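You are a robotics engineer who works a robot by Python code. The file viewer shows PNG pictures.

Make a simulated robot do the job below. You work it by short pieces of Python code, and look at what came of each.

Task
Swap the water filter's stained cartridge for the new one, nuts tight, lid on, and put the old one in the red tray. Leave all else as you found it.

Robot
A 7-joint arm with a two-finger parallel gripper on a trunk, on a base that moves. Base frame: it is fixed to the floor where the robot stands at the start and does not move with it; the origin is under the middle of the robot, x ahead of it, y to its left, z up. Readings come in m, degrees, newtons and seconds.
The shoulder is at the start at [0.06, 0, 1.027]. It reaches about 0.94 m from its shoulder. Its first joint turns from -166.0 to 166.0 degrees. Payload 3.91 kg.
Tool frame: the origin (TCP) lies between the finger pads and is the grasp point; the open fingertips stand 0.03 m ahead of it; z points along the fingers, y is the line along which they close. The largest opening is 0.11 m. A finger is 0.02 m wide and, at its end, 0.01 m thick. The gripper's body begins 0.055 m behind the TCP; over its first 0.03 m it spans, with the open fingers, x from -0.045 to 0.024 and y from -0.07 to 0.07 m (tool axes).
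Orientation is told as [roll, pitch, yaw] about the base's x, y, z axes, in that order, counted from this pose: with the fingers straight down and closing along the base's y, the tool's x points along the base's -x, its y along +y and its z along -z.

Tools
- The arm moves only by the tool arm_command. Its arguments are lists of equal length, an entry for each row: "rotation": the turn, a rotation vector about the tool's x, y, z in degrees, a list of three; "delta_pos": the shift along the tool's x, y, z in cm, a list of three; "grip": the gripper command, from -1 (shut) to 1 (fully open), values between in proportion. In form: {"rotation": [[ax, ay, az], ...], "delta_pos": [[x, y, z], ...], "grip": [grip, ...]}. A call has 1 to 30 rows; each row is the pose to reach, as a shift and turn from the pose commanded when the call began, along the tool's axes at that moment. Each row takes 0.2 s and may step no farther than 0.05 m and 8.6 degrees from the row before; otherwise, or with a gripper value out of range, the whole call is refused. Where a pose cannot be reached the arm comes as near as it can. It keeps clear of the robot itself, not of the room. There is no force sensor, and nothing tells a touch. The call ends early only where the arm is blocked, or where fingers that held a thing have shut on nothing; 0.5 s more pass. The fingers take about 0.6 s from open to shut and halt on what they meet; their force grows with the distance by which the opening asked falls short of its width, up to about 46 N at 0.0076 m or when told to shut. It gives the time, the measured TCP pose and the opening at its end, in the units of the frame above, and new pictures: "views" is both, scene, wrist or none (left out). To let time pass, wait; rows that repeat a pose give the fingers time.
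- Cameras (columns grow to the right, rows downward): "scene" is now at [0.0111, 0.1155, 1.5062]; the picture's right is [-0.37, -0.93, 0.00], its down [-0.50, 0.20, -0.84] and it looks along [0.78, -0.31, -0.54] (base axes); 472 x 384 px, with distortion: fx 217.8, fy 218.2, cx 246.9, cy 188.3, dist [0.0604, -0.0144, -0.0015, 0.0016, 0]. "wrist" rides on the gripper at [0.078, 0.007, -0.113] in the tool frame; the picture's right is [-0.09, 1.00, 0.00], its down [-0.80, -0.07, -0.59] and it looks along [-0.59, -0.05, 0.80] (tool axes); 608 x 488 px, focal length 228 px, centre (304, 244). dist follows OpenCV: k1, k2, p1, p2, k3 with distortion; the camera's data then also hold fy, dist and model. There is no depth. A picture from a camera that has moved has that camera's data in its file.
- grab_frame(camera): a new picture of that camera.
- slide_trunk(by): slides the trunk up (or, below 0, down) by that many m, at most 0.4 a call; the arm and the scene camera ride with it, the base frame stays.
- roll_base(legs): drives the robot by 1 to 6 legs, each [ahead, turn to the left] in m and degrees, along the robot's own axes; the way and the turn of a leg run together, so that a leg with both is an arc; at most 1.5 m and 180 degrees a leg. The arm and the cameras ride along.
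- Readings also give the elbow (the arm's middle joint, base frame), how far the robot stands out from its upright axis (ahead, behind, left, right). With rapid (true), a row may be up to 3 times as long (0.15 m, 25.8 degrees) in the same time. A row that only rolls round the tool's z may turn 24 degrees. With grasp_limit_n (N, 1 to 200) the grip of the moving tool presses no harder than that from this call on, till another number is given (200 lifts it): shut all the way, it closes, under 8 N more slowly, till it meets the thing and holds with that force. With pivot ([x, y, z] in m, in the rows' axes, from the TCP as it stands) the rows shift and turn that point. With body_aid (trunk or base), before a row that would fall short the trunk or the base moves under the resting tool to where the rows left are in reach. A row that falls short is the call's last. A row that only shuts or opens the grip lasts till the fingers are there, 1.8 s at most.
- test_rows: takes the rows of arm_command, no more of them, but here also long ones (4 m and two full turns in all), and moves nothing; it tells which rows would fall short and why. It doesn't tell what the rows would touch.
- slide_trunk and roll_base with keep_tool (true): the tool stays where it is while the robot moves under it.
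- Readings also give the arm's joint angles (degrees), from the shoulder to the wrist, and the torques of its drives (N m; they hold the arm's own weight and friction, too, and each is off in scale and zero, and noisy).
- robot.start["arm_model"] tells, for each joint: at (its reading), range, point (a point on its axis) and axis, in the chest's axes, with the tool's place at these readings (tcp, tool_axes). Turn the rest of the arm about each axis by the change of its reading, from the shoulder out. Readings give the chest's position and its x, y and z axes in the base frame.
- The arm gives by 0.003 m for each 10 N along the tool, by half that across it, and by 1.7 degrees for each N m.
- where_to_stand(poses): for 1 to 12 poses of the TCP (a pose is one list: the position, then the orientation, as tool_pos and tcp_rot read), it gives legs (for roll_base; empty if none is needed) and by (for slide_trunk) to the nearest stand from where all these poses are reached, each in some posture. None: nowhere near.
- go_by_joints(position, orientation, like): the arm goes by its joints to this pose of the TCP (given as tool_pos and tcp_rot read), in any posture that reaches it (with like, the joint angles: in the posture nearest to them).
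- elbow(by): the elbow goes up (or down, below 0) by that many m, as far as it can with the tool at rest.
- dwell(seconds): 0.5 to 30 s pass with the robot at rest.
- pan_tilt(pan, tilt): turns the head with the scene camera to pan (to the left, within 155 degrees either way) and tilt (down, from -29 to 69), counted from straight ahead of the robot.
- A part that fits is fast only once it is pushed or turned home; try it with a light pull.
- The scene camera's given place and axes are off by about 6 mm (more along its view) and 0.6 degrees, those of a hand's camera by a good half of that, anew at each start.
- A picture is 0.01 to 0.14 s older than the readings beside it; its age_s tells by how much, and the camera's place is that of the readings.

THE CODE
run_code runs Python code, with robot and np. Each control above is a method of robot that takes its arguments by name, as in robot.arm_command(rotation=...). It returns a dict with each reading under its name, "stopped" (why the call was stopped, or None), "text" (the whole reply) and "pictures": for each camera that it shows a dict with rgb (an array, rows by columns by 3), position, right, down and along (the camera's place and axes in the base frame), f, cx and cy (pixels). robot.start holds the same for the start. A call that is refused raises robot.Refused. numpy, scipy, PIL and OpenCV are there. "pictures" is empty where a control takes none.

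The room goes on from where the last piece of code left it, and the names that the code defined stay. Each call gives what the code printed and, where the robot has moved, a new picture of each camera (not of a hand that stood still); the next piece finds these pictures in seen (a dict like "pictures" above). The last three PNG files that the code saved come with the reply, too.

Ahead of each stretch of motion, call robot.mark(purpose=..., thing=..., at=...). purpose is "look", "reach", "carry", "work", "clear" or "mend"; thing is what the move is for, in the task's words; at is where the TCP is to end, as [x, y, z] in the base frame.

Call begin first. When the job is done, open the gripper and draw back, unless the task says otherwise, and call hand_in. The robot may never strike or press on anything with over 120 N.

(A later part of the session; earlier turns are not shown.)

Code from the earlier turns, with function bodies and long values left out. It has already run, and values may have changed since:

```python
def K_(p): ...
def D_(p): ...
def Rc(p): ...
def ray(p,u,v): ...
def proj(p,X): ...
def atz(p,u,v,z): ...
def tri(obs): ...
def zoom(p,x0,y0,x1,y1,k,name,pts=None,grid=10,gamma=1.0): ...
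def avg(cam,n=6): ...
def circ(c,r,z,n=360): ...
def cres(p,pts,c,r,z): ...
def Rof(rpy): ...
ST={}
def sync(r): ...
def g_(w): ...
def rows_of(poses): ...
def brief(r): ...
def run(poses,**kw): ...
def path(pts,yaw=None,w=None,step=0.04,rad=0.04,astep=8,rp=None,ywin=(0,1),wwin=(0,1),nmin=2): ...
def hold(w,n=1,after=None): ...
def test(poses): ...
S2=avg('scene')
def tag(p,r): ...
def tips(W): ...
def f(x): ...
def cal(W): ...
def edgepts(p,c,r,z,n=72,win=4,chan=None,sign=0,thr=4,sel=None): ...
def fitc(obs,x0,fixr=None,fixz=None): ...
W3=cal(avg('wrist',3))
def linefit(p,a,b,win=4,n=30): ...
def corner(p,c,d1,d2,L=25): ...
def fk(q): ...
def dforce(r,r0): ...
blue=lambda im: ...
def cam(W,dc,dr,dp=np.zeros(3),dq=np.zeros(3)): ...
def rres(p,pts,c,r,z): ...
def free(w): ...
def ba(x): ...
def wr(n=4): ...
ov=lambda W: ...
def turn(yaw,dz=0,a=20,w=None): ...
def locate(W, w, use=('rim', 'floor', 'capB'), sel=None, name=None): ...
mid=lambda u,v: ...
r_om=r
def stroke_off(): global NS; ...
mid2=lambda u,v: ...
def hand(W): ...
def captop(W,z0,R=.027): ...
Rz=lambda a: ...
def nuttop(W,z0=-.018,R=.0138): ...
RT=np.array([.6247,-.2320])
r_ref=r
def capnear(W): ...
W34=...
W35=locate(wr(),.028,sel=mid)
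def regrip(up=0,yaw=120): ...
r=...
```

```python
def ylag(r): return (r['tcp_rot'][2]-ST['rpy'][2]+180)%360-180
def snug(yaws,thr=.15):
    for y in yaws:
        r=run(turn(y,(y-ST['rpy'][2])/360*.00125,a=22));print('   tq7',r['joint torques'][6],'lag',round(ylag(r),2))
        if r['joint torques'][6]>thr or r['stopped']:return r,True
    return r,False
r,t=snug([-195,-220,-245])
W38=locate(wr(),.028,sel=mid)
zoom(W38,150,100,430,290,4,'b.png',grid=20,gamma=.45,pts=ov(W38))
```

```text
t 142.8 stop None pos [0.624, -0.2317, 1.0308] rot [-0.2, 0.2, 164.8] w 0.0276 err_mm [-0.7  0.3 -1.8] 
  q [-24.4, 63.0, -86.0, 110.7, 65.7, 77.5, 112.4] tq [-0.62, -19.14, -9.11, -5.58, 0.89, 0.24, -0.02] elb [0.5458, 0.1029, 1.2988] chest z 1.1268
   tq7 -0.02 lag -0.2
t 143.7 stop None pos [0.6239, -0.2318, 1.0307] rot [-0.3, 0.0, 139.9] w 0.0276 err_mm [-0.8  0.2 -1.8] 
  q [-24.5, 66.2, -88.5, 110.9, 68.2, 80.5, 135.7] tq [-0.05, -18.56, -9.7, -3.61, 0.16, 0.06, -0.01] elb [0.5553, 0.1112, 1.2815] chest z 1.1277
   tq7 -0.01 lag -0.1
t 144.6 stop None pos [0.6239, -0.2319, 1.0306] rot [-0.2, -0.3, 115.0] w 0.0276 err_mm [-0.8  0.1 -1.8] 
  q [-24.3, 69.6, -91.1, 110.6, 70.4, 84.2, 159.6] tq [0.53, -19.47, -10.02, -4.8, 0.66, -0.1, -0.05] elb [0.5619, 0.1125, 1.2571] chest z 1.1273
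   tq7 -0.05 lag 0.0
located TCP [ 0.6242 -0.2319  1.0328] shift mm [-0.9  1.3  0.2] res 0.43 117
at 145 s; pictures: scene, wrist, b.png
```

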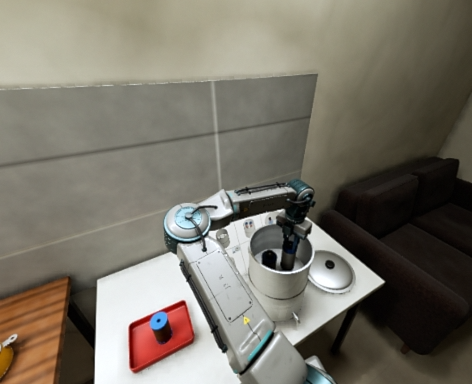

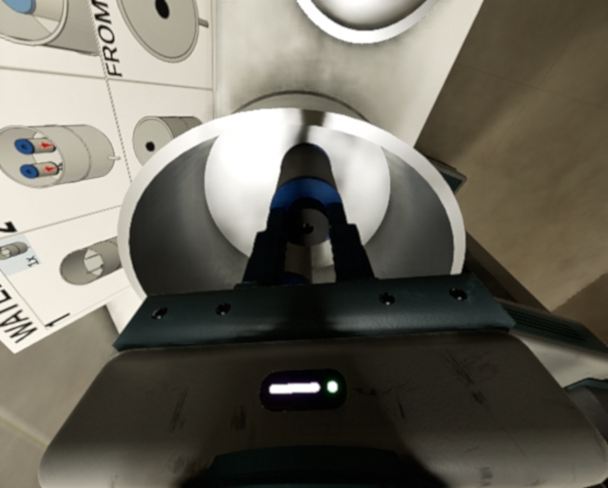

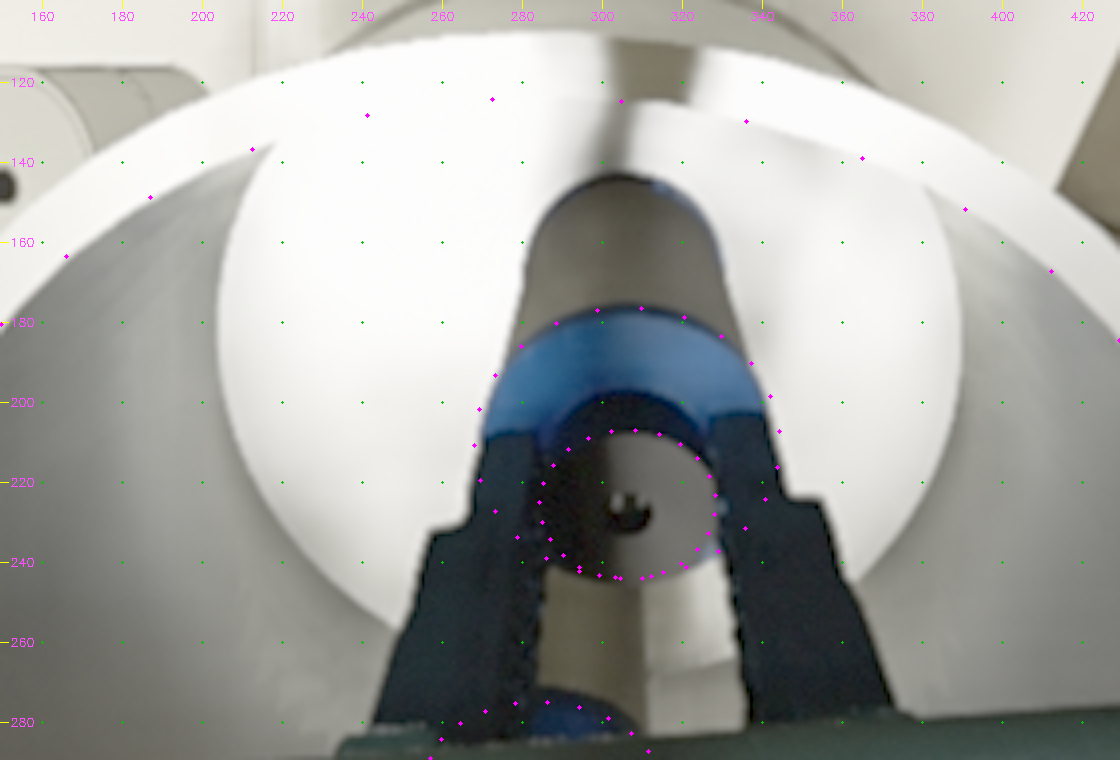

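```python
regrip(0,60)
r,t=snug(list(range(40,-246,-20)),thr=.1)
W39=locate(wr(),.028,sel=mid)
zoom(W39,100,0,520,290,3,'b.png',grid=20,gamma=.45,pts=ov(W39))
```

```text
t 145.1 stop None pos [0.6252, -0.2327, 1.0306] rot [-0.2, -0.3, 114.9] w 0.0393 err_mm [ 0.5 -0.7 -1.8] 
  q [-24.3, 69.6, -91.0, 110.4, 70.5, 84.3, 159.8] tq [0.23, -19.22, -9.99, -3.01, 0.0, -0.04, -0.11] elb [0.5619, 0.1125, 1.2571] chest z 1.1274
t 149.2 stop None pos [0.6245, -0.2305, 1.0321] rot [0.1, 0.1, 59.9] w 0.0281 err_mm [-0.2  1.5 -0.3] 
  q [-1.7, 29.8, -39.9, 110.7, 25.0, 48.5, -111.4] tq [0.04, -18.57, -3.4, -7.88, 0.29, -0.48, -0.14] elb [0.4357, -0.019, 1.4416] chest z 1.1276
t 150.0 stop None pos [0.6247, -0.2307, 1.032] rot [0.1, 0.1, 40.2] w 0.0281 err_mm [ 0.   1.3 -0.4] 
  q [-4.5, 31.2, -43.8, 110.6, 28.0, 49.5, -94.2] tq [-0.28, -17.75, -4.03, -8.28, 0.51, -0.21, -0.06] elb [0.4397, -0.0092, 1.4377] chest z 1.1276
   tq7 -0.06 lag 0.2
t 150.7 stop None pos [0.6249, -0.2309, 1.0319] rot [0.1, 0.1, 20.0] w 0.0281 err_mm [ 0.2  1.1 -0.4] 
  q [-8.0, 33.2, -48.9, 110.7, 32.0, 50.9, -77.5] tq [-0.39, -17.22, -4.21, -6.97, 0.32, 0.22, -0.03] elb [0.451, 0.0049, 1.433] chest z 1.128
   tq7 -0.03 lag 0.0
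t 151.4 stop None pos [0.6248, -0.2314, 1.0309] rot [0.1, 0.0, -0.1] w 0.0281 err_mm [ 0.1  0.6 -1.3] 
  q [-11.2, 35.4, -53.9, 110.6, 36.0, 52.8, -60.7] tq [0.05, -17.26, -5.32, -6.69, 0.16, 0.23, -0.06] elb [0.4598, 0.0174, 1.4239] chest z 1.1274
   tq7 -0.06 lag -0.1
t 152.1 stop None pos [0.6247, -0.2317, 1.0308] rot [0.1, 0.0, -20.0] w 0.0281 err_mm [ 0.   0.3 -1.4] 
  q [-13.5, 37.5, -57.6, 110.6, 39.3, 54.4, -43.5] tq [-0.24, -16.85, -5.6, -6.34, 0.2, 0.19, 0.0] elb [0.4684, 0.0249, 1.4185] chest z 1.1274
   tq7 0.0 lag 0.0
t 152.9 stop None pos [0.6246, -0.2319, 1.0307] rot [0.1, 0.1, -39.9] w 0.0281 err_mm [-0.1  0.1 -1.4] 
  q [-16.2, 40.4, -62.4, 110.6, 43.4, 56.8, -26.9] tq [-0.11, -17.29, -6.48, -6.5, 0.23, 0.04, -0.07] elb [0.4803, 0.0416, 1.4064] chest z 1.1273
   tq7 -0.07 lag 0.1
t 153.6 stop None pos [0.6242, -0.2321, 1.0313] rot [0.1, 0.0, -60.0] w 0.0281 err_mm [-0.5 -0.1 -0.7] 
  q [-18.4, 43.6, -66.7, 110.7, 47.6, 59.4, -10.1] tq [-0.2, -17.55, -6.83, -6.22, 0.37, 0.07, -0.11] elb [0.4908, 0.0537, 1.3921] chest z 1.1271
   tq7 -0.11 lag 0.0
t 154.3 stop None pos [0.6239, -0.2322, 1.0312] rot [0.1, 0.1, -80.1] w 0.0281 err_mm [-0.8 -0.2 -0.8] 
  q [-20.2, 46.9, -70.8, 110.7, 51.3, 62.2, 7.1] tq [-1.07, -16.95, -6.13, -5.26, 0.41, 0.44, -0.1] elb [0.5009, 0.0643, 1.3776] chest z 1.1271
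   tq7 -0.1 lag -0.1
t 155.0 stop None pos [0.6234, -0.2323, 1.031] rot [0.1, 0.0, -100.0] w 0.0281 err_mm [-1.3 -0.3 -0.9] 
  q [-21.3, 49.5, -73.6, 110.8, 54.0, 64.5, 25.0] tq [-1.29, -18.15, -7.68, -6.83, 0.74, 0.03, -0.09] elb [0.5096, 0.0724, 1.366] chest z 1.127
   tq7 -0.09 lag 0.0
t 155.7 stop None pos [0.6232, -0.2322, 1.031] rot [0.1, 0.1, -120.1] w 0.0281 err_mm [-1.5 -0.2 -0.8] 
  q [-22.5, 52.6, -76.8, 110.9, 57.1, 67.3, 42.9] tq [-1.52, -18.4, -7.61, -6.57, 0.94, 0.18, -0.07] elb [0.5175, 0.0844, 1.3504] chest z 1.1269
   tq7 -0.07 lag -0.1
t 156.4 stop None pos [0.6229, -0.232, 1.0309] rot [0.1, 0.1, -140.1] w 0.0281 err_mm [-1.8  0.  -0.8] 
  q [-23.4, 55.8, -79.8, 111.0, 60.0, 70.2, 60.8] tq [-1.27, -18.2, -8.06, -5.89, 0.92, 0.21, -0.04] elb [0.5273, 0.0894, 1.3353] chest z 1.127
   tq7 -0.04 lag -0.1
t 157.5 stop None pos [0.6254, -0.2316, 1.0304] rot [0.0, -0.2, -160.0] w 0.027 err_mm [ 0.7  0.4 -1.3] 
  q [-23.9, 59.0, -82.5, 110.7, 62.5, 73.3, 79.5] tq [1.09, -18.48, -9.81, -2.6, -0.59, -0.13, -0.2] elb [0.5381, 0.0984, 1.318] chest z 1.1273
   tq7 -0.2 lag 0.0
t 158.4 stop None pos [0.6244, -0.2305, 1.0309] rot [-0.1, 0.0, -179.5] w 0.0261 err_mm [-0.3  1.5 -0.7] 
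  q [-24.1, 61.9, -84.8, 110.8, 64.9, 76.1, 97.3] tq [0.91, -18.67, -10.37, -4.5, 0.36, -0.58, 0.33] elb [0.5431, 0.1027, 1.304] chest z 1.1276
   tq7 0.33 lag 0.5
located TCP [ 0.6244 -0.2316  1.0323] shift mm [-0.7  0.1  1. ] res 0.12 142
at 158 s; pictures: scene, wrist, b.png
```

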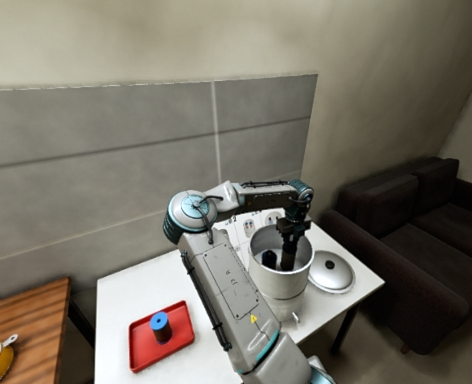

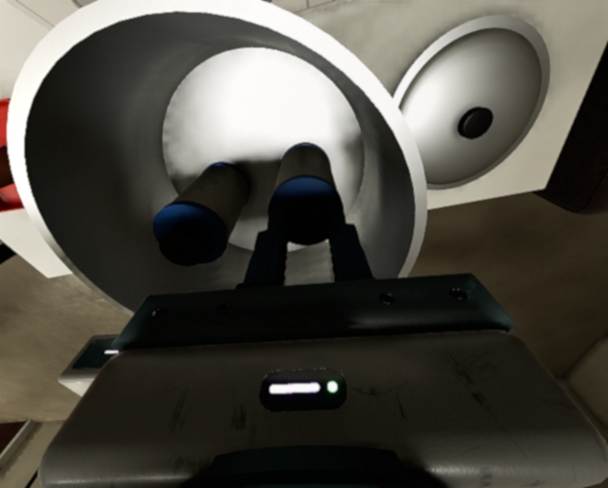

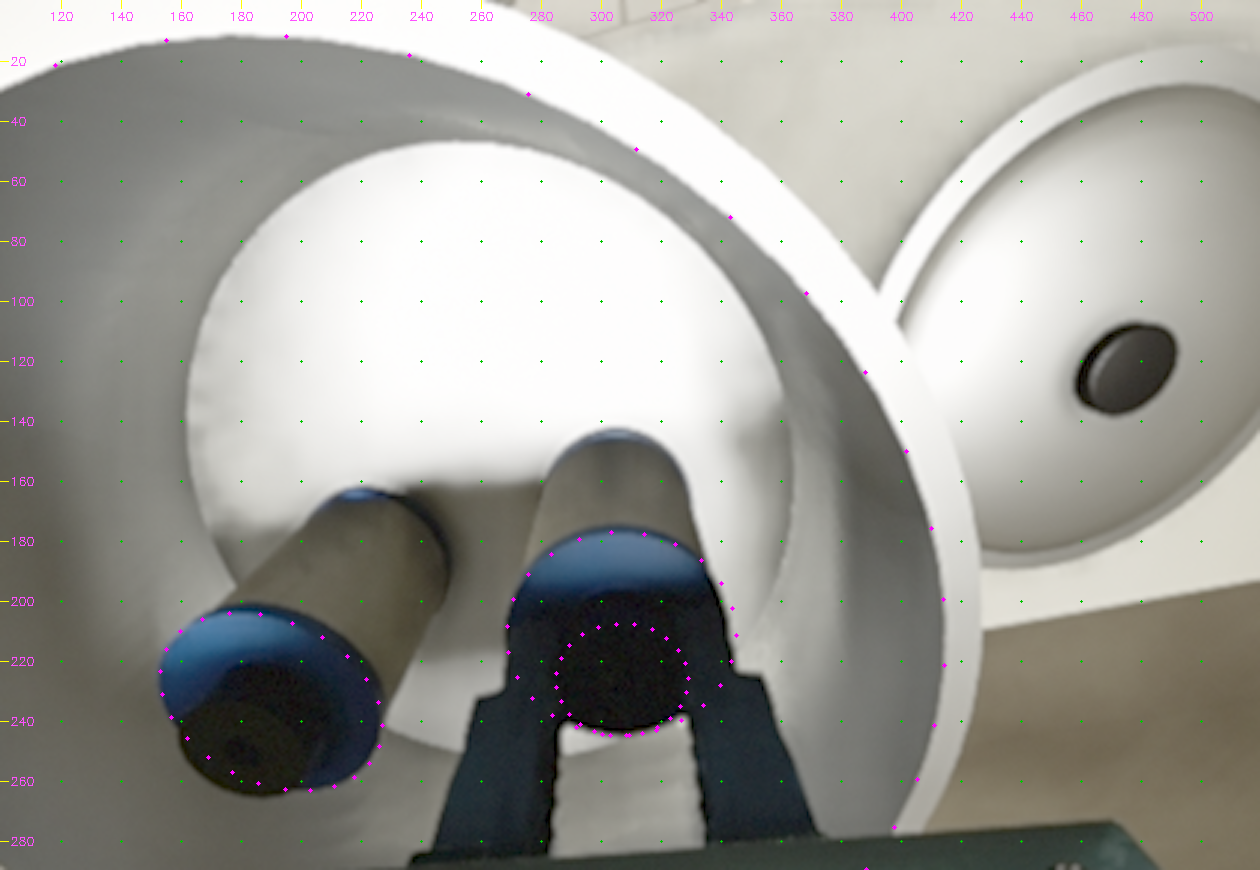

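```python
for y in (-186,-194):
    r=run(turn(y,0,a=3),grasp_limit_n=46);print('   tq7',r['joint torques'][6],'lag',round(ylag(r),2))
    W40=locate(wr(),.028,sel=mid)
    if r['joint torques'][6]>.9:break
zoom(W40,100,0,520,290,3,'b.png',grid=20,gamma=.45,pts=ov(W40))
S40=avg('scene');zoom(S40,230,200,370,340,7,'a.png',gamma=.8)
```

```text
t 159.3 stop None pos [0.6244, -0.2305, 1.0309] rot [-0.2, 0.0, 175.0] w 0.026 err_mm [-0.3  1.5 -0.7] 
  q [-24.2, 62.4, -85.3, 110.8, 65.3, 76.7, 102.5] tq [1.47, -17.95, -9.58, -2.75, 0.38, -0.52, 0.49] elb [0.5474, 0.1044, 1.3027] chest z 1.1276
   tq7 0.49 lag 1.0
located TCP [ 0.6243 -0.2317  1.0323] shift mm [-0.   1.2  1.5] res 0.17 144
t 160.4 stop None pos [0.6242, -0.2305, 1.0308] rot [-0.1, 0.0, 167.3] w 0.026 err_mm [-0.5  1.5 -0.8] 
  q [-24.3, 63.8, -86.5, 111.0, 66.5, 78.1, 109.4] tq [1.48, -18.97, -9.36, -2.6, 0.2, -0.4, 0.61] elb [0.5493, 0.1043, 1.2932] chest z 1.1274
   tq7 0.61 lag 1.3
located TCP [ 0.6243 -0.2316  1.0322] shift mm [0.  0.2 1.9] res 0.19 141
at 160 s; pictures: scene, wrist, b.png, a.png
```

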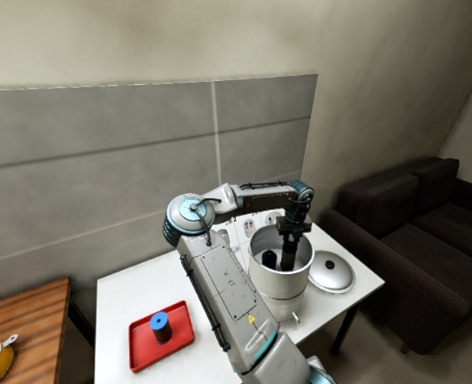

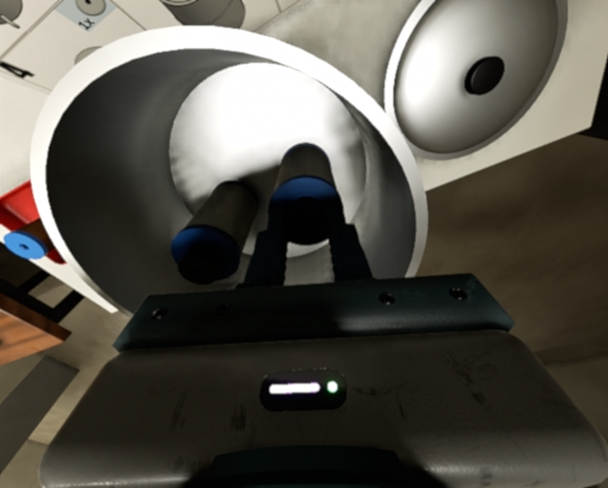

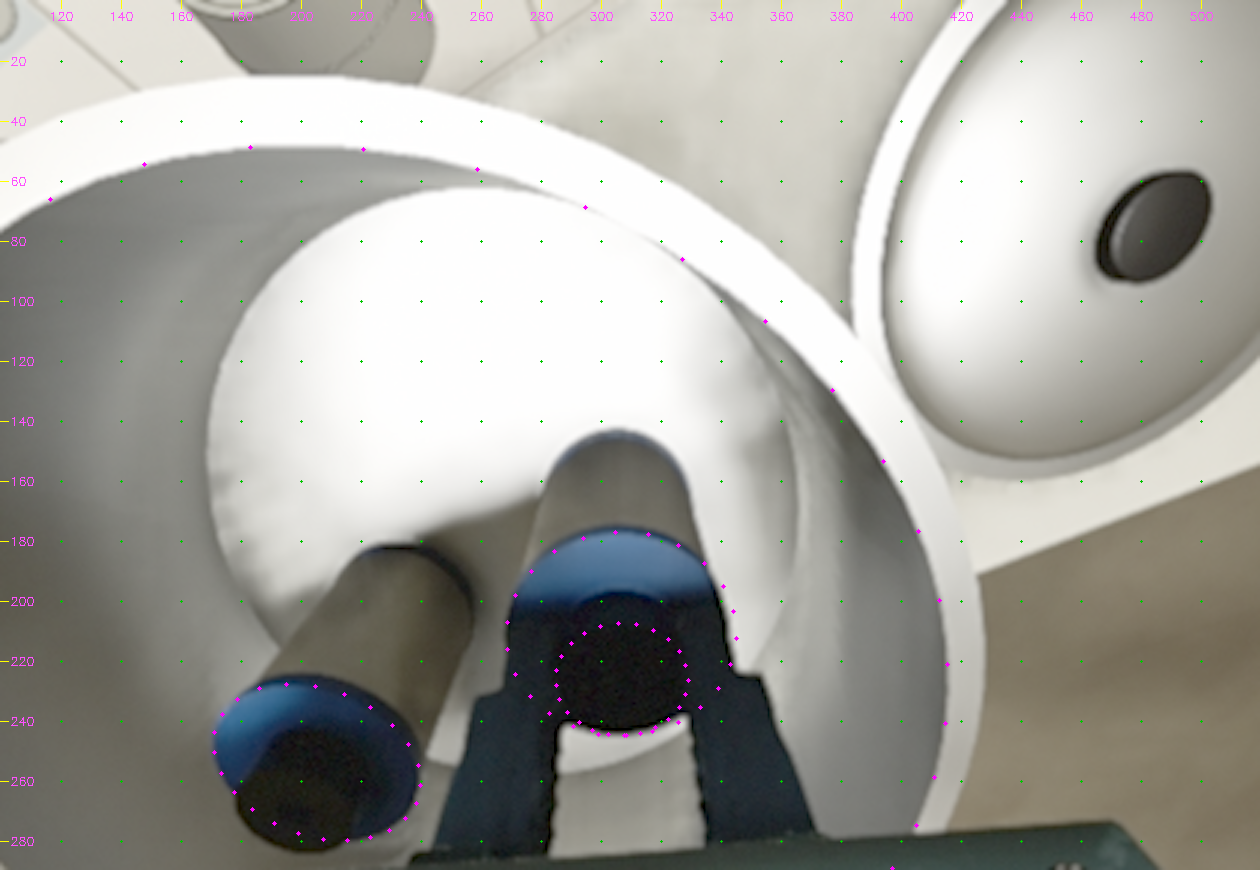

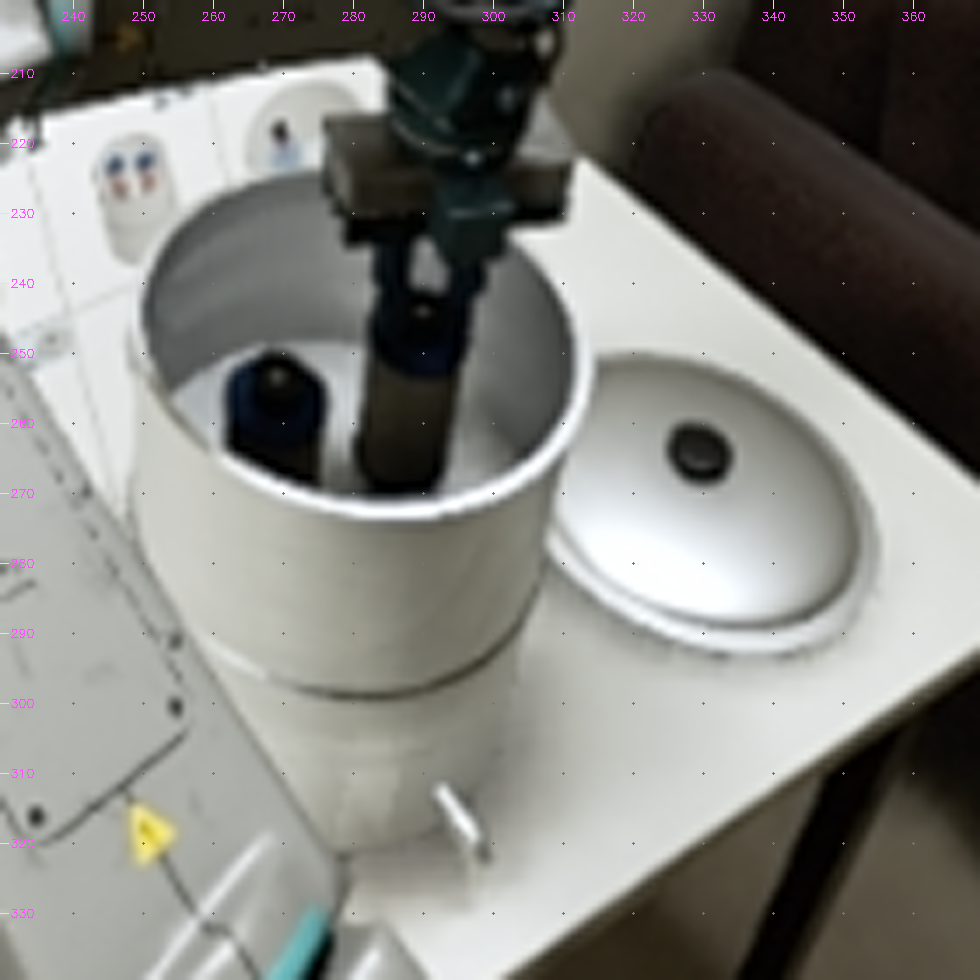

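```python
robot.mark(purpose='clear',thing='nut',at=[*RT,1.06])
r=run(hold(.044))
RB=np.array([.6133,-.1442])
robot.mark(purpose='reach',thing='second nut',at=[*RB,1.032])
r=run(path([[*RT,1.068],[*RB,1.068],[*RB,1.052]],yaw=-110,step=.025,rad=.015,astep=8.5))
W41=locate(wr(6),.044,use=('rim','floor','capA','capB'))
zoom(W41,180,100,460,290,4.5,'b.png',grid=20,gamma=.5,pts=np.r_[ov(W41),proj(W41,circ(RB,.0137,1.015,24))])
```

```text
t 161.7 stop None pos [0.6242, -0.2326, 1.0298] rot [-0.2, 0.1, 166.2] w 0.044 err_mm [-0.5 -0.6 -1.8] 
  q [-24.4, 64.0, -86.6, 110.9, 66.7, 78.2, 110.5] tq [-0.2, -18.65, -9.25, -3.27, 0.14, -0.05, -0.15] elb [0.5474, 0.1067, 1.2917] chest z 1.1274
t 164.7 stop None pos [0.6141, -0.145, 1.0501] rot [-0.1, -0.1, -110.0] w 0.044 err_mm [ 0.8 -0.8 -1.9] 
  q [-38.9, 47.3, -81.8, 118.8, 53.0, 65.4, 41.6] tq [0.12, -16.04, -7.75, -5.66, 0.06, 0.05, -0.03] elb [0.4638, 0.1484, 1.3851] chest z 1.1284
located TCP [ 0.6139 -0.146   1.0519] shift mm [ 0.4 -2.3 -0. ] res 0.16 175
at 165 s; pictures: scene, wrist, b.png
```

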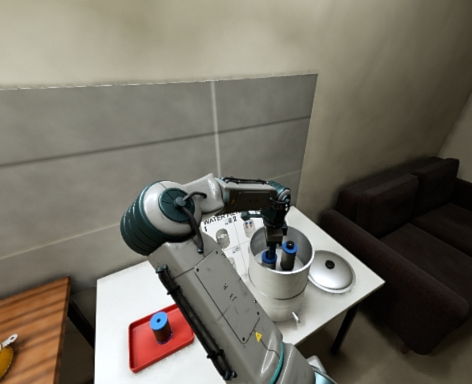

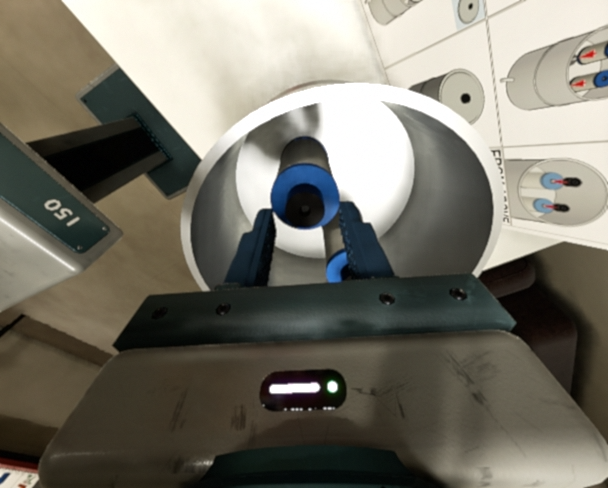

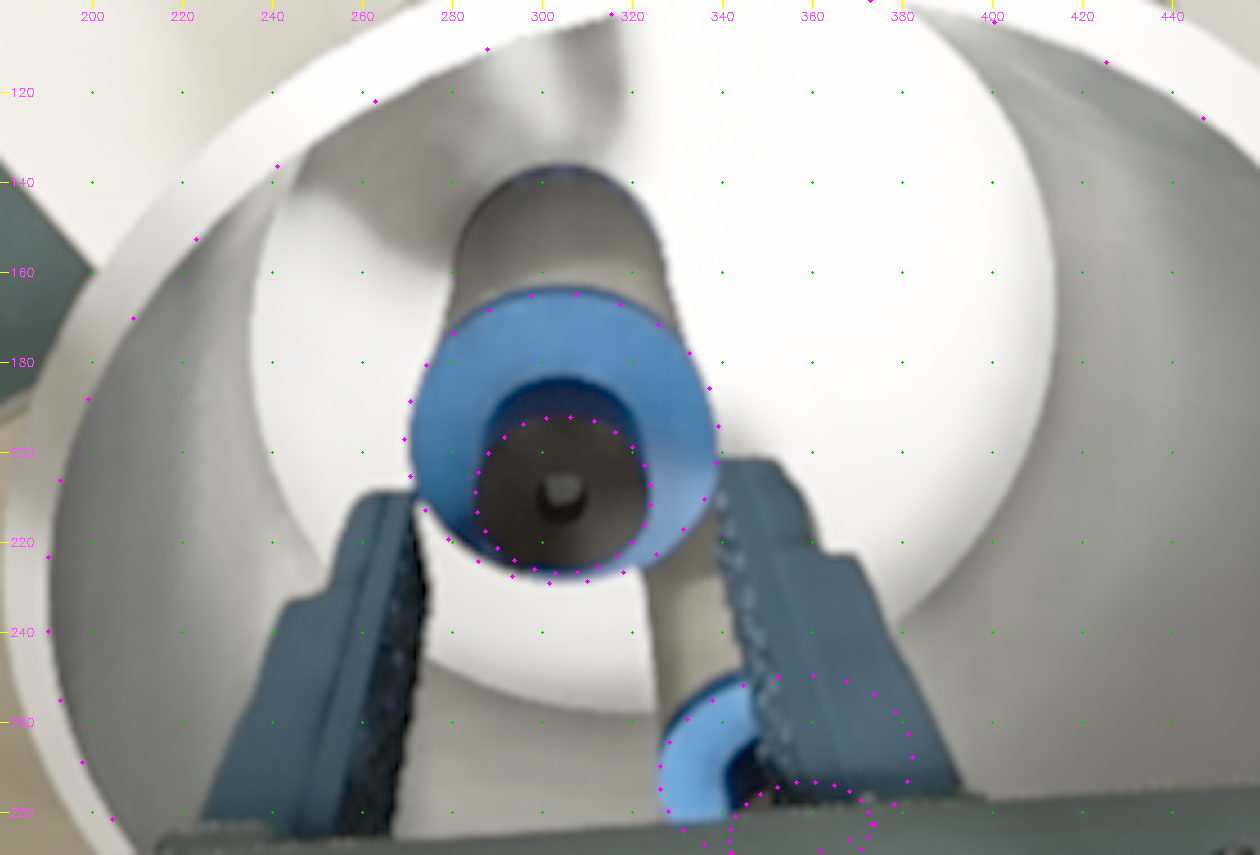

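```python
ST['p']=W41['tp'].copy()
ps=path([[*RB,1.0325]],step=.012,w=.04);r=run(ps+hold(0,1,ps),grasp_limit_n=46)
robot.mark(purpose='work',thing='second nut',at=[*RB,1.032])
r,t=snug([-120,-130,-140],thr=.4)
W42=locate(wr(),.028,use=('rim','floor','capA'),sel=mid)
zoom(W42,100,0,520,290,3,'b.png',grid=20,gamma=.45,pts=ov(W42))
```

```text
t 166.0 stop None pos [0.6135, -0.1428, 1.0302] rot [-0.1, -0.1, -109.8] w 0.0262 err_mm [ 0.2  1.4 -2.3] 
  q [-37.9, 48.2, -79.3, 120.0, 55.0, 63.1, 40.5] tq [0.47, -16.66, -7.75, -5.35, 0.15, 0.06, -0.02] elb [0.4719, 0.1453, 1.3734] chest z 1.1284
t 166.8 stop None pos [0.6135, -0.1427, 1.0302] rot [-0.1, -0.1, -119.3] w 0.026 err_mm [ 0.2  1.5 -2.3] 
  q [-38.4, 50.2, -80.9, 120.0, 56.8, 64.9, 48.6] tq [-0.08, -16.44, -7.08, -5.5, 0.65, 0.66, 0.32] elb [0.4762, 0.1542, 1.3652] chest z 1.1279
   tq7 0.32 lag 0.7
t 167.5 stop None pos [0.6134, -0.1426, 1.0302] rot [-0.1, -0.1, -128.8] w 0.026 err_mm [ 0.1  1.6 -2.2] 
  q [-38.8, 51.7, -82.1, 120.1, 57.9, 66.1, 57.1] tq [-0.56, -16.56, -7.86, -4.82, 0.97, 0.26, 0.67] elb [0.4817, 0.1583, 1.3583] chest z 1.1278
   tq7 0.67 lag 1.2
located TCP [ 0.6131 -0.1443  1.0329] shift mm [ 0.3 -2.3  1.3] res 0.24 114
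at 167 s; pictures: scene, wrist, b.png
```

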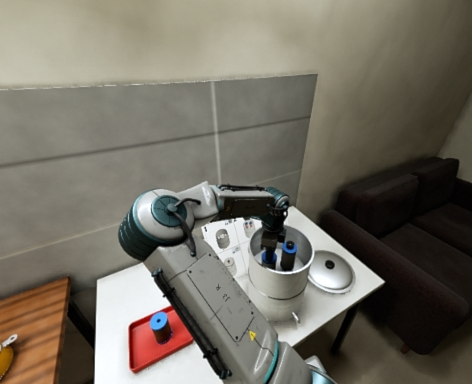

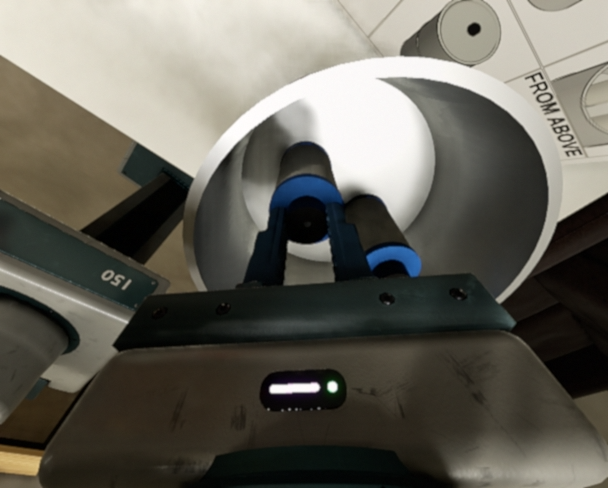

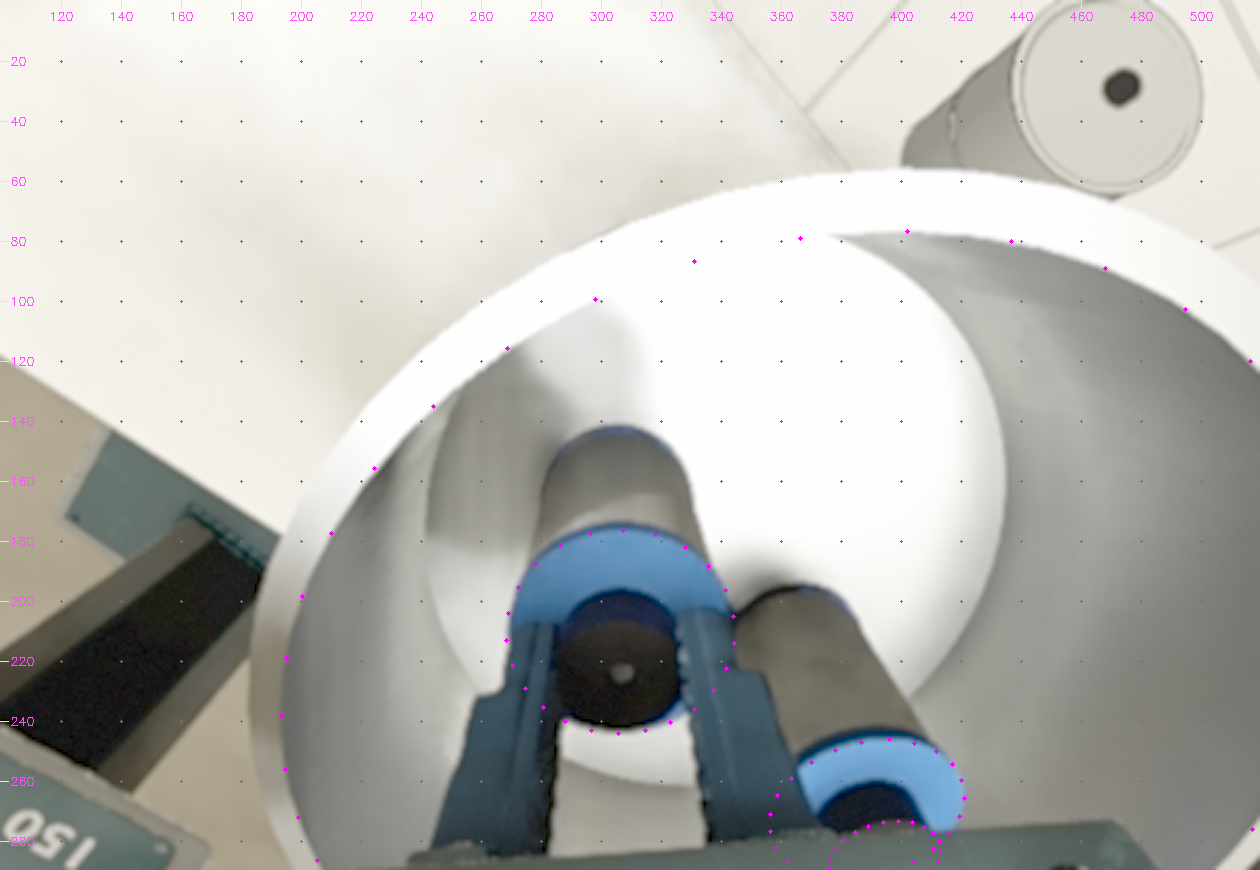

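```python
robot.mark(purpose='clear',thing='second nut',at=[*RB,1.09])
r=run(hold(.044))
robot.mark(purpose='reach',thing='lid of the water filter',at=[.631,-.469,.799])
r=run(path([[*RB,1.10],[.622,-.225,1.105]],yaw=-90,w=.06,ywin=(.2,1),wwin=(.3,1),step=.04,rad=.03,astep=8.5))
W43=locate(wr(6),.06,use=('rim','floor','capA','capB'))
zoom(W43,200,0,400,230,5,'a.png',grid=20,gamma=.6,pts=np.r_[ov(W43),proj(W43,circ(RB,.0137,1.015,24))])
r=run(path([[.631,-.469,1.105],[.631,-.469,.85]],yaw=0,w=.07,ywin=(0,.75),step=.045,rad=.06,astep=8.5))
W44=wr(6);print(W44['tp'])
def lidfit(W,z0):
    H=hand(W);x=np.array([0,0,.1022,z0])
    for win in (7,3,2.5):
        e=edgepts(H,x[:2],.1022,x[3],n=120,win=win,sign=1,sel=lambda u,v:v<195 or (285<u<330 and v<275))
        x=fitc([(H,e)],x,fixr=.1022)
    return x
l3=lidfit(W3,-.052);l44=lidfit(W44,-.103)
zoom(W44,150,0,460,295,3.5,'b.png',grid=20,pts=proj(hand(W44),circ(l44[:2],.1022,l44[3],36)))
```

```text
t 168.2 stop None pos [0.6138, -0.1423, 1.0302] rot [-0.1, 0.2, -129.9] w 0.0442 err_mm [ 0.5  1.9 -2.2] 
  q [-38.6, 51.7, -82.1, 120.1, 58.3, 66.4, 58.0] tq [0.5, -16.76, -7.64, -4.91, 0.04, 0.02, -0.09] elb [0.4799, 0.1593, 1.3589] chest z 1.1279
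t 170.5 stop None pos [0.622, -0.2245, 1.1042] rot [-0.3, 0.4, -90.1] w 0.059 err_mm [ 0.   0.5 -0.8] 
  q [-25.4, 41.2, -77.9, 107.3, 43.5, 69.6, 22.7] tq [-0.04, -15.88, -7.03, -5.91, 0.17, -0.03, -0.03] elb [0.4681, 0.0767, 1.4082] chest z 1.1276
located TCP [ 0.6217 -0.2231  1.1044] shift mm [-0.2 -0.5  0.1] res 0.15 259
t 174.3 stop None pos [0.629, -0.4665, 0.8473] rot [-0.1, 0.0, -0.1] w 0.0678 err_mm [-2.   2.5 -2.7] 
  q [27.7, 67.5, -37.6, 75.1, 45.2, 52.4, -75.6] tq [0.62, -26.43, -5.89, -5.52, 0.11, -0.01, -0.14] elb [0.5327, -0.1902, 1.2447] chest z 1.1281
[ 0.6289 -0.4682  0.8485]
  fit [ 0.0008 -0.0004] 0.1022 -0.0512 medres 0.07 58
  fit [ 0.0007 -0.0004] 0.1022 -0.0513 medres 0.07 57
  fit [ 0.0007 -0.0004] 0.1022 -0.0513 medres 0.08 57
  fit [ 0.0029 -0.0018] 0.1022 -0.1005 medres 0.12 70
  fit [ 0.003  -0.0018] 0.1022 -0.1004 medres 0.12 71
  fit [ 0.003  -0.0018] 0.1022 -0.1004 medres 0.14 71
at 174 s; pictures: scene, wrist, a.png, b.png
```

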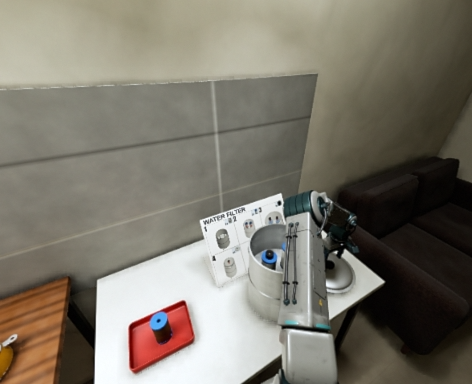

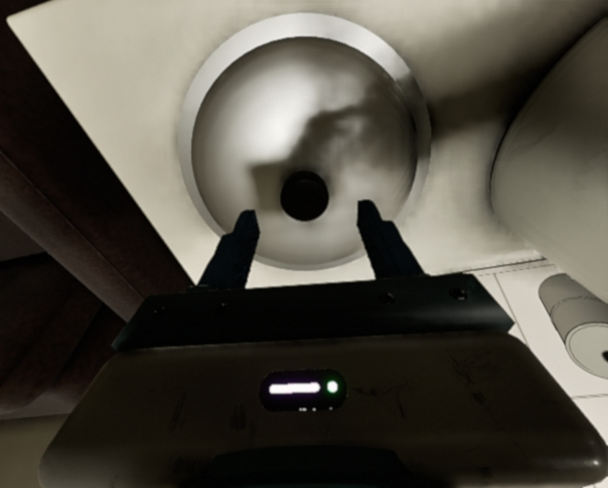

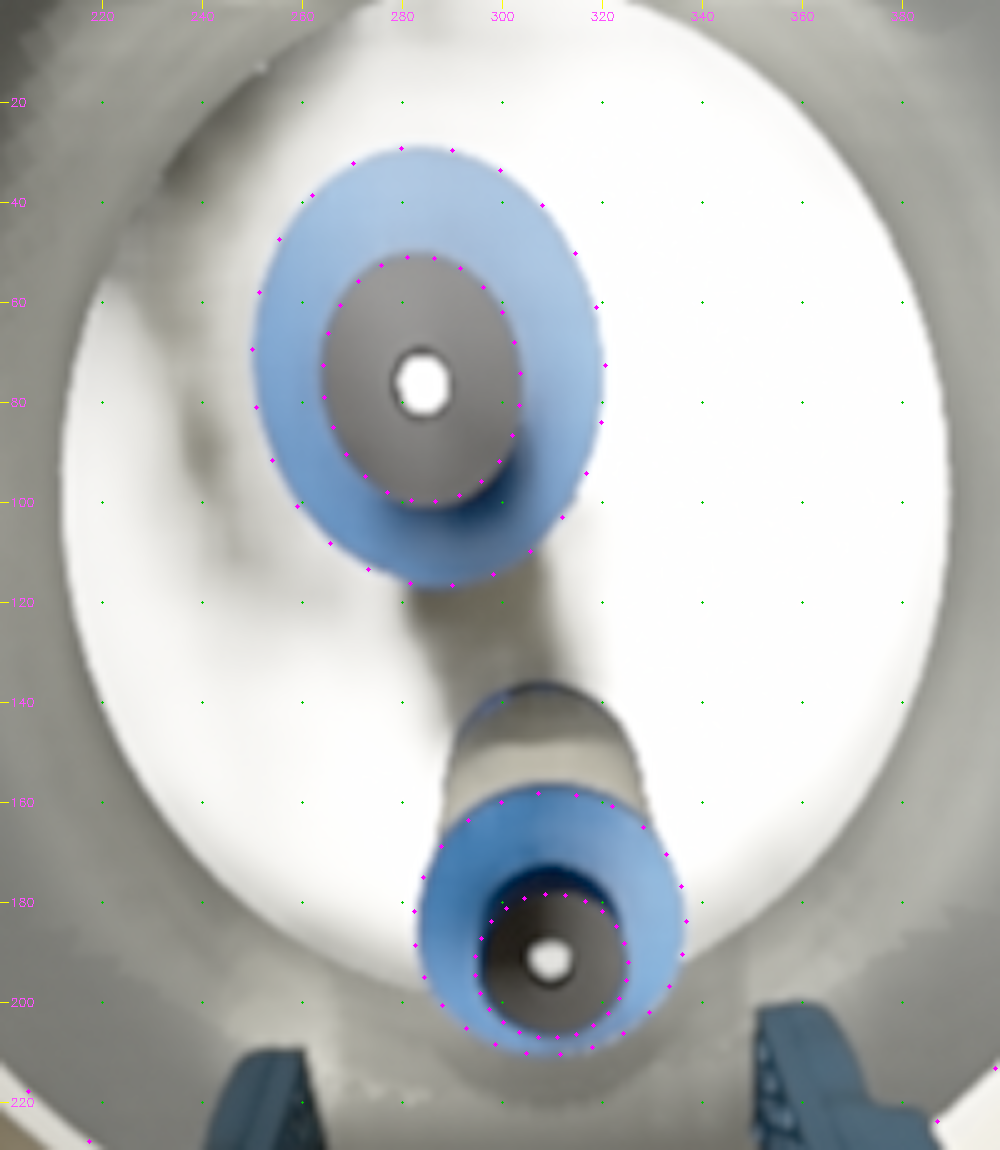

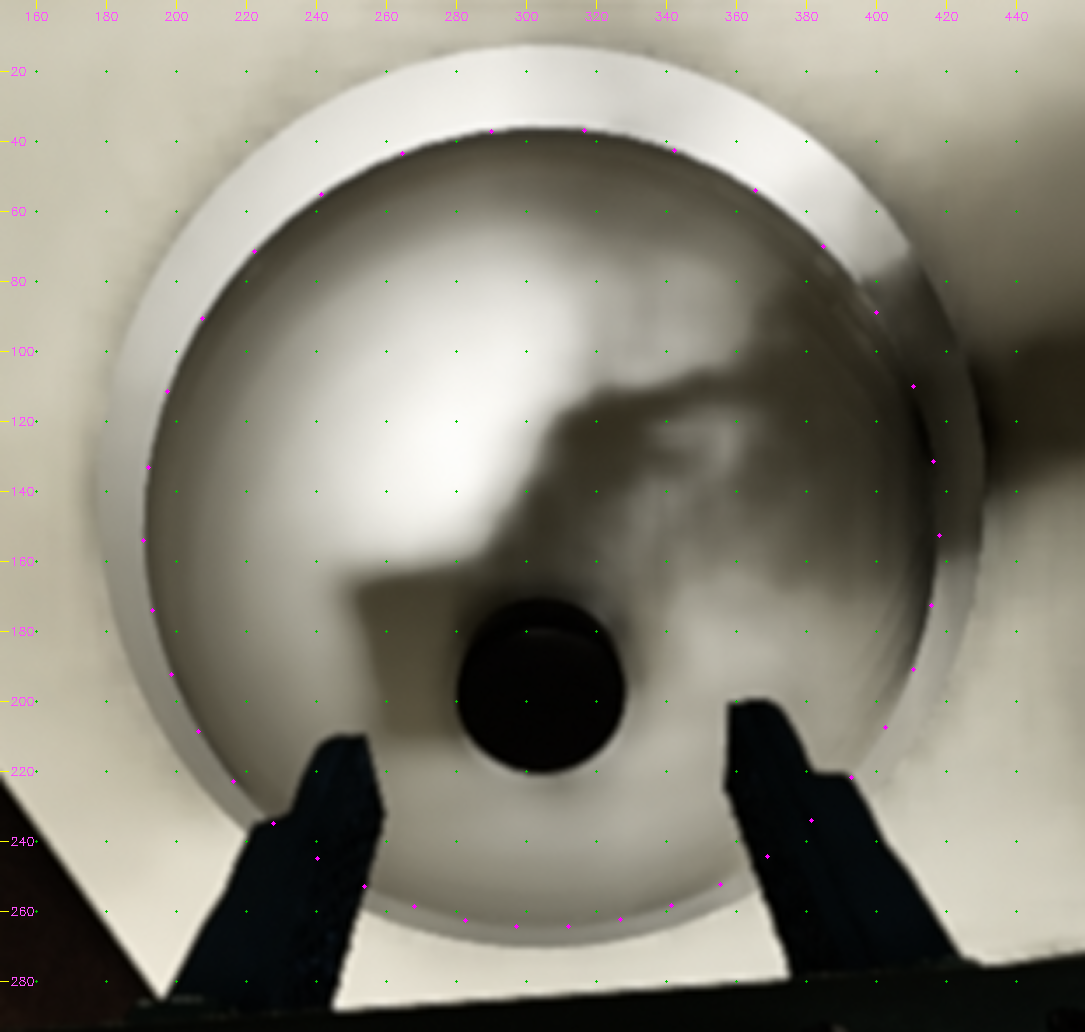

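```python
ST['p']=np.array([.629,-.4675,.848]);ST['rpy']=np.array([-.1,0,-.1])
g=ST['p']+(l44-l3)[[0,1,3]];print(g)
ps=path([g],step=.022,w=.055,rp=[0.05,0],yaw=0);r=run(ps+hold(0,1,ps),grasp_limit_n=40)
W45=wr(3);l45=lidfit(W45,-.052)
robot.mark(purpose='carry',thing='lid of the water filter',at=[.6188,-.1877,1.081])
LT=np.array([.6188,-.1876])+l3[:2]-l45[:2]
r=run(path([[g[0],g[1],1.14],[*LT,1.135],[*LT,1.102]],step=.04,rad=.035))
W46=wr(6);l46=lidfit(W46,-.052);print(W46['tp'],LT)
S46=avg('scene');zoom(S46,230,190,340,330,7,'a.png')
```

```text
[ 0.6312 -0.4689  0.7989]
t 176.2 stop None pos [0.6317, -0.4674, 0.7996] rot [0.4, 0.2, -0.2] w 0.0389 err_mm [0.5 1.5 0.7] 
  q [29.4, 72.5, -35.0, 71.8, 46.1, 49.9, -75.2] tq [0.13, -27.89, -5.6, -5.0, 0.07, -0.07, -0.08] elb [0.532, -0.2024, 1.2111] chest z 1.1281
  fit [-0.0005 -0.0007] 0.1022 -0.0525 medres 0.12 53
  fit [-0.0004 -0.0007] 0.1022 -0.0525 medres 0.14 54
  fit [-0.0004 -0.0007] 0.1022 -0.0525 medres 0.14 54
t 180.5 stop None pos [0.6228, -0.1867, 1.1039] rot [0.4, 0.2, -0.2] w 0.0389 err_mm [2.8 0.6 1.9] 
  q [-19.2, 23.6, -55.0, 110.2, 23.0, 58.1, -46.0] tq [0.01, -14.99, -3.88, -8.12, 0.11, 0.03, -0.11] elb [0.3931, 0.0279, 1.4646] chest z 1.1279
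  fit [-0.0005 -0.0007] 0.1022 -0.0528 medres 0.11 58
  fit [-0.0005 -0.0007] 0.1022 -0.0528 medres 0.09 58
  fit [-0.0005 -0.0007] 0.1022 -0.0528 medres 0.09 58
[ 0.6232 -0.1884  1.1043] [ 0.62   -0.1873]
at 180 s; pictures: scene, wrist, a.png
```

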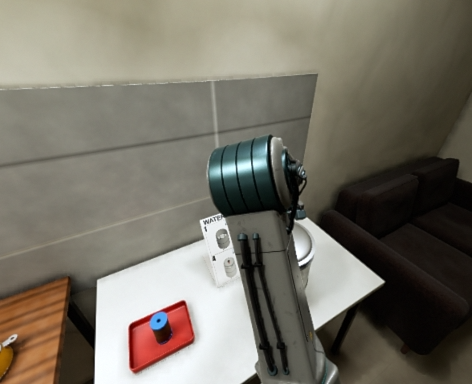

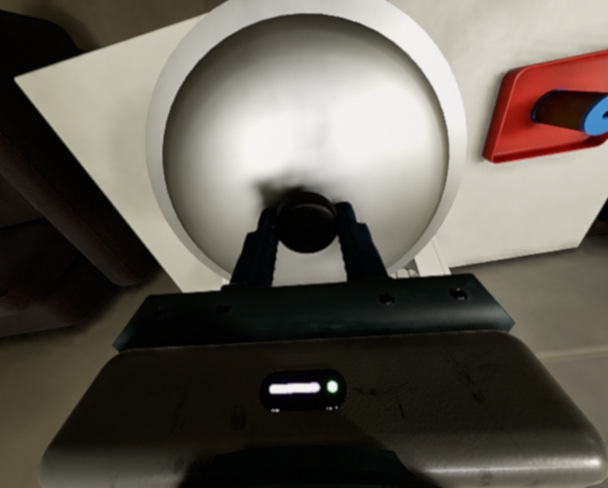

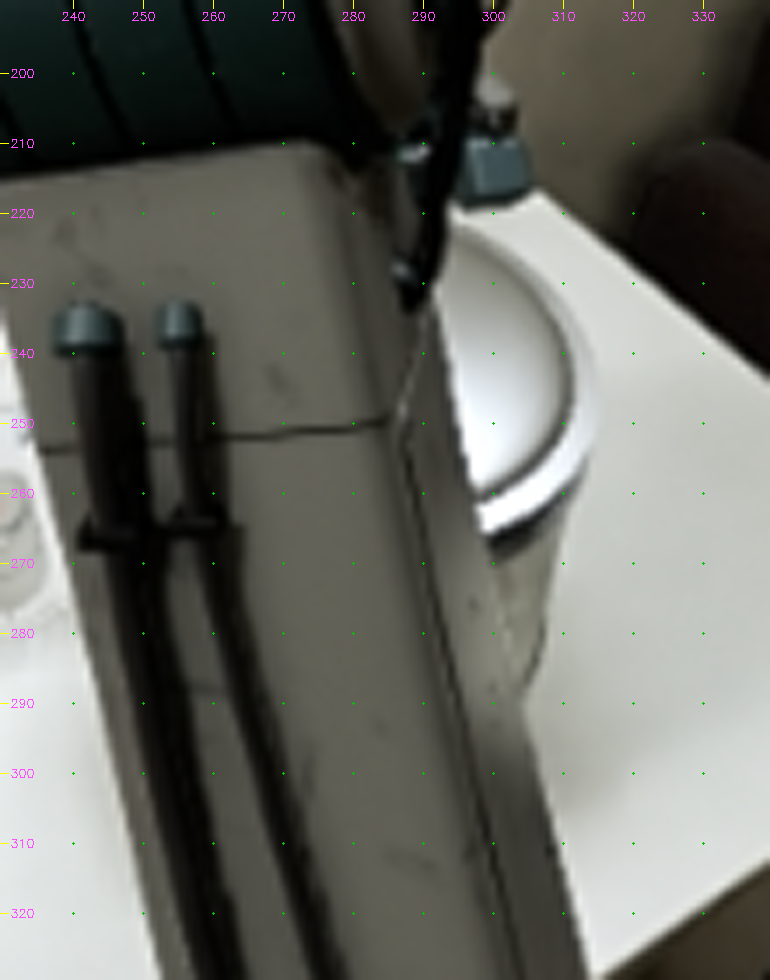

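```python
ST['p']=np.array([.623,-.1875,1.104]);LT=np.array([.620,-.1874])
r=run(path([[*LT,1.098]],step=.008));r_ref=r
for z in (1.092,1.087,1.083,1.080,1.077):
    r=run([(np.array([*LT,z]),ST['rpy'].copy(),0)]);F=dforce(r,r_ref);print(F)
    if F[2]>9:break
W47=wr(4);l47=lidfit(W47,-.052);print(W47['tp'],W47['tp']+l47[[0,1,3]],W3['tp']+l3[[0,1,3]])
S47=avg('scene');zoom(S47,270,210,330,300,10,'a.png');zoom(S2,270,210,330,300,10,'b.png')
```

```text
t 181.3 stop None pos [0.6195, -0.1875, 1.0977] rot [0.4, 0.2, -0.2] w 0.0389 err_mm [-0.5 -0.1 -0.3] 
  q [-19.0, 23.6, -54.6, 111.5, 23.3, 56.8, -46.5] tq [-0.06, -15.75, -4.37, -7.92, -0.05, 0.13, -0.03] elb [0.3931, 0.0279, 1.4646] chest z 1.1279
t 181.9 stop None pos [0.6195, -0.1875, 1.0914] rot [0.4, 0.0, -0.1] w 0.0389 err_mm [-0.5 -0.1 -0.6] 
  q [-18.4, 24.2, -54.1, 111.9, 23.9, 56.0, -47.1] tq [-0.18, -16.06, -3.97, -8.35, -0.02, 0.16, 0.03] elb [0.3963, 0.0274, 1.4656] chest z 1.1279
[-0.2006 -0.3548 -0.8883]
t 182.6 stop None pos [0.6191, -0.1886, 1.0861] rot [0.3, 0.2, -0.1] w 0.0389 err_mm [-0.9 -1.2 -0.9] 
  q [-19.0, 25.2, -55.1, 112.3, 25.3, 55.6, -48.2] tq [-0.2, -15.77, -4.36, -7.48, -0.07, 0.0, -0.03] elb [0.4005, 0.0295, 1.4619] chest z 1.1283
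[-0.2332  0.3816  1.2709]
t 183.3 stop None pos [0.6186, -0.1858, 1.0834] rot [0.4, 0.2, -0.1] w 0.0389 err_mm [-1.4  1.6  0.4] 
  q [-18.7, 25.5, -54.7, 112.6, 25.7, 55.1, -48.6] tq [0.45, -15.77, -4.84, -7.78, -0.03, 0.05, -0.04] elb [0.4058, 0.034, 1.4644] chest z 1.1283
[-0.0271  0.4728  0.12  ]
t 183.6 stop None pos [0.6184, -0.1857, 1.0829] rot [0.3, 0.0, -0.2] w 0.0389 err_mm [-1.6  1.7  2.9] 
  q [-18.7, 25.5, -54.6, 112.8, 25.7, 54.8, -48.6] tq [0.9, -12.73, -3.33, -5.41, -0.01, 0.43, -0.09] elb [0.4052, 0.0279, 1.4614] chest z 1.1285
[ 0.9179 -0.64    7.9828]
t 184.1 stop None pos [0.6184, -0.1857, 1.0829] rot [0.3, -0.1, -0.2] w 0.0389 err_mm [-1.6  1.7  5.9] 
  q [-18.6, 25.5, -54.5, 112.7, 25.8, 54.8, -48.6] tq [-0.11, -9.82, -1.49, -2.43, 0.24, 0.35, -0.05] elb [0.4068, 0.0298, 1.4602] chest z 1.1286
[-0.2648 -1.4539 18.92  ]
  fit [-0.0006 -0.0007] 0.1022 -0.0528 medres 0.08 58
  fit [-0.0006 -0.0007] 0.1022 -0.0528 medres 0.08 58
  fit [-0.0006 -0.0007] 0.1022 -0.0527 medres 0.08 58
[ 0.6183 -0.1878  1.0824] [ 0.6178 -0.1885  1.0296] [ 0.6194 -0.1879  1.0291]
at 184 s; pictures: scene, wrist, a.png, b.png
```

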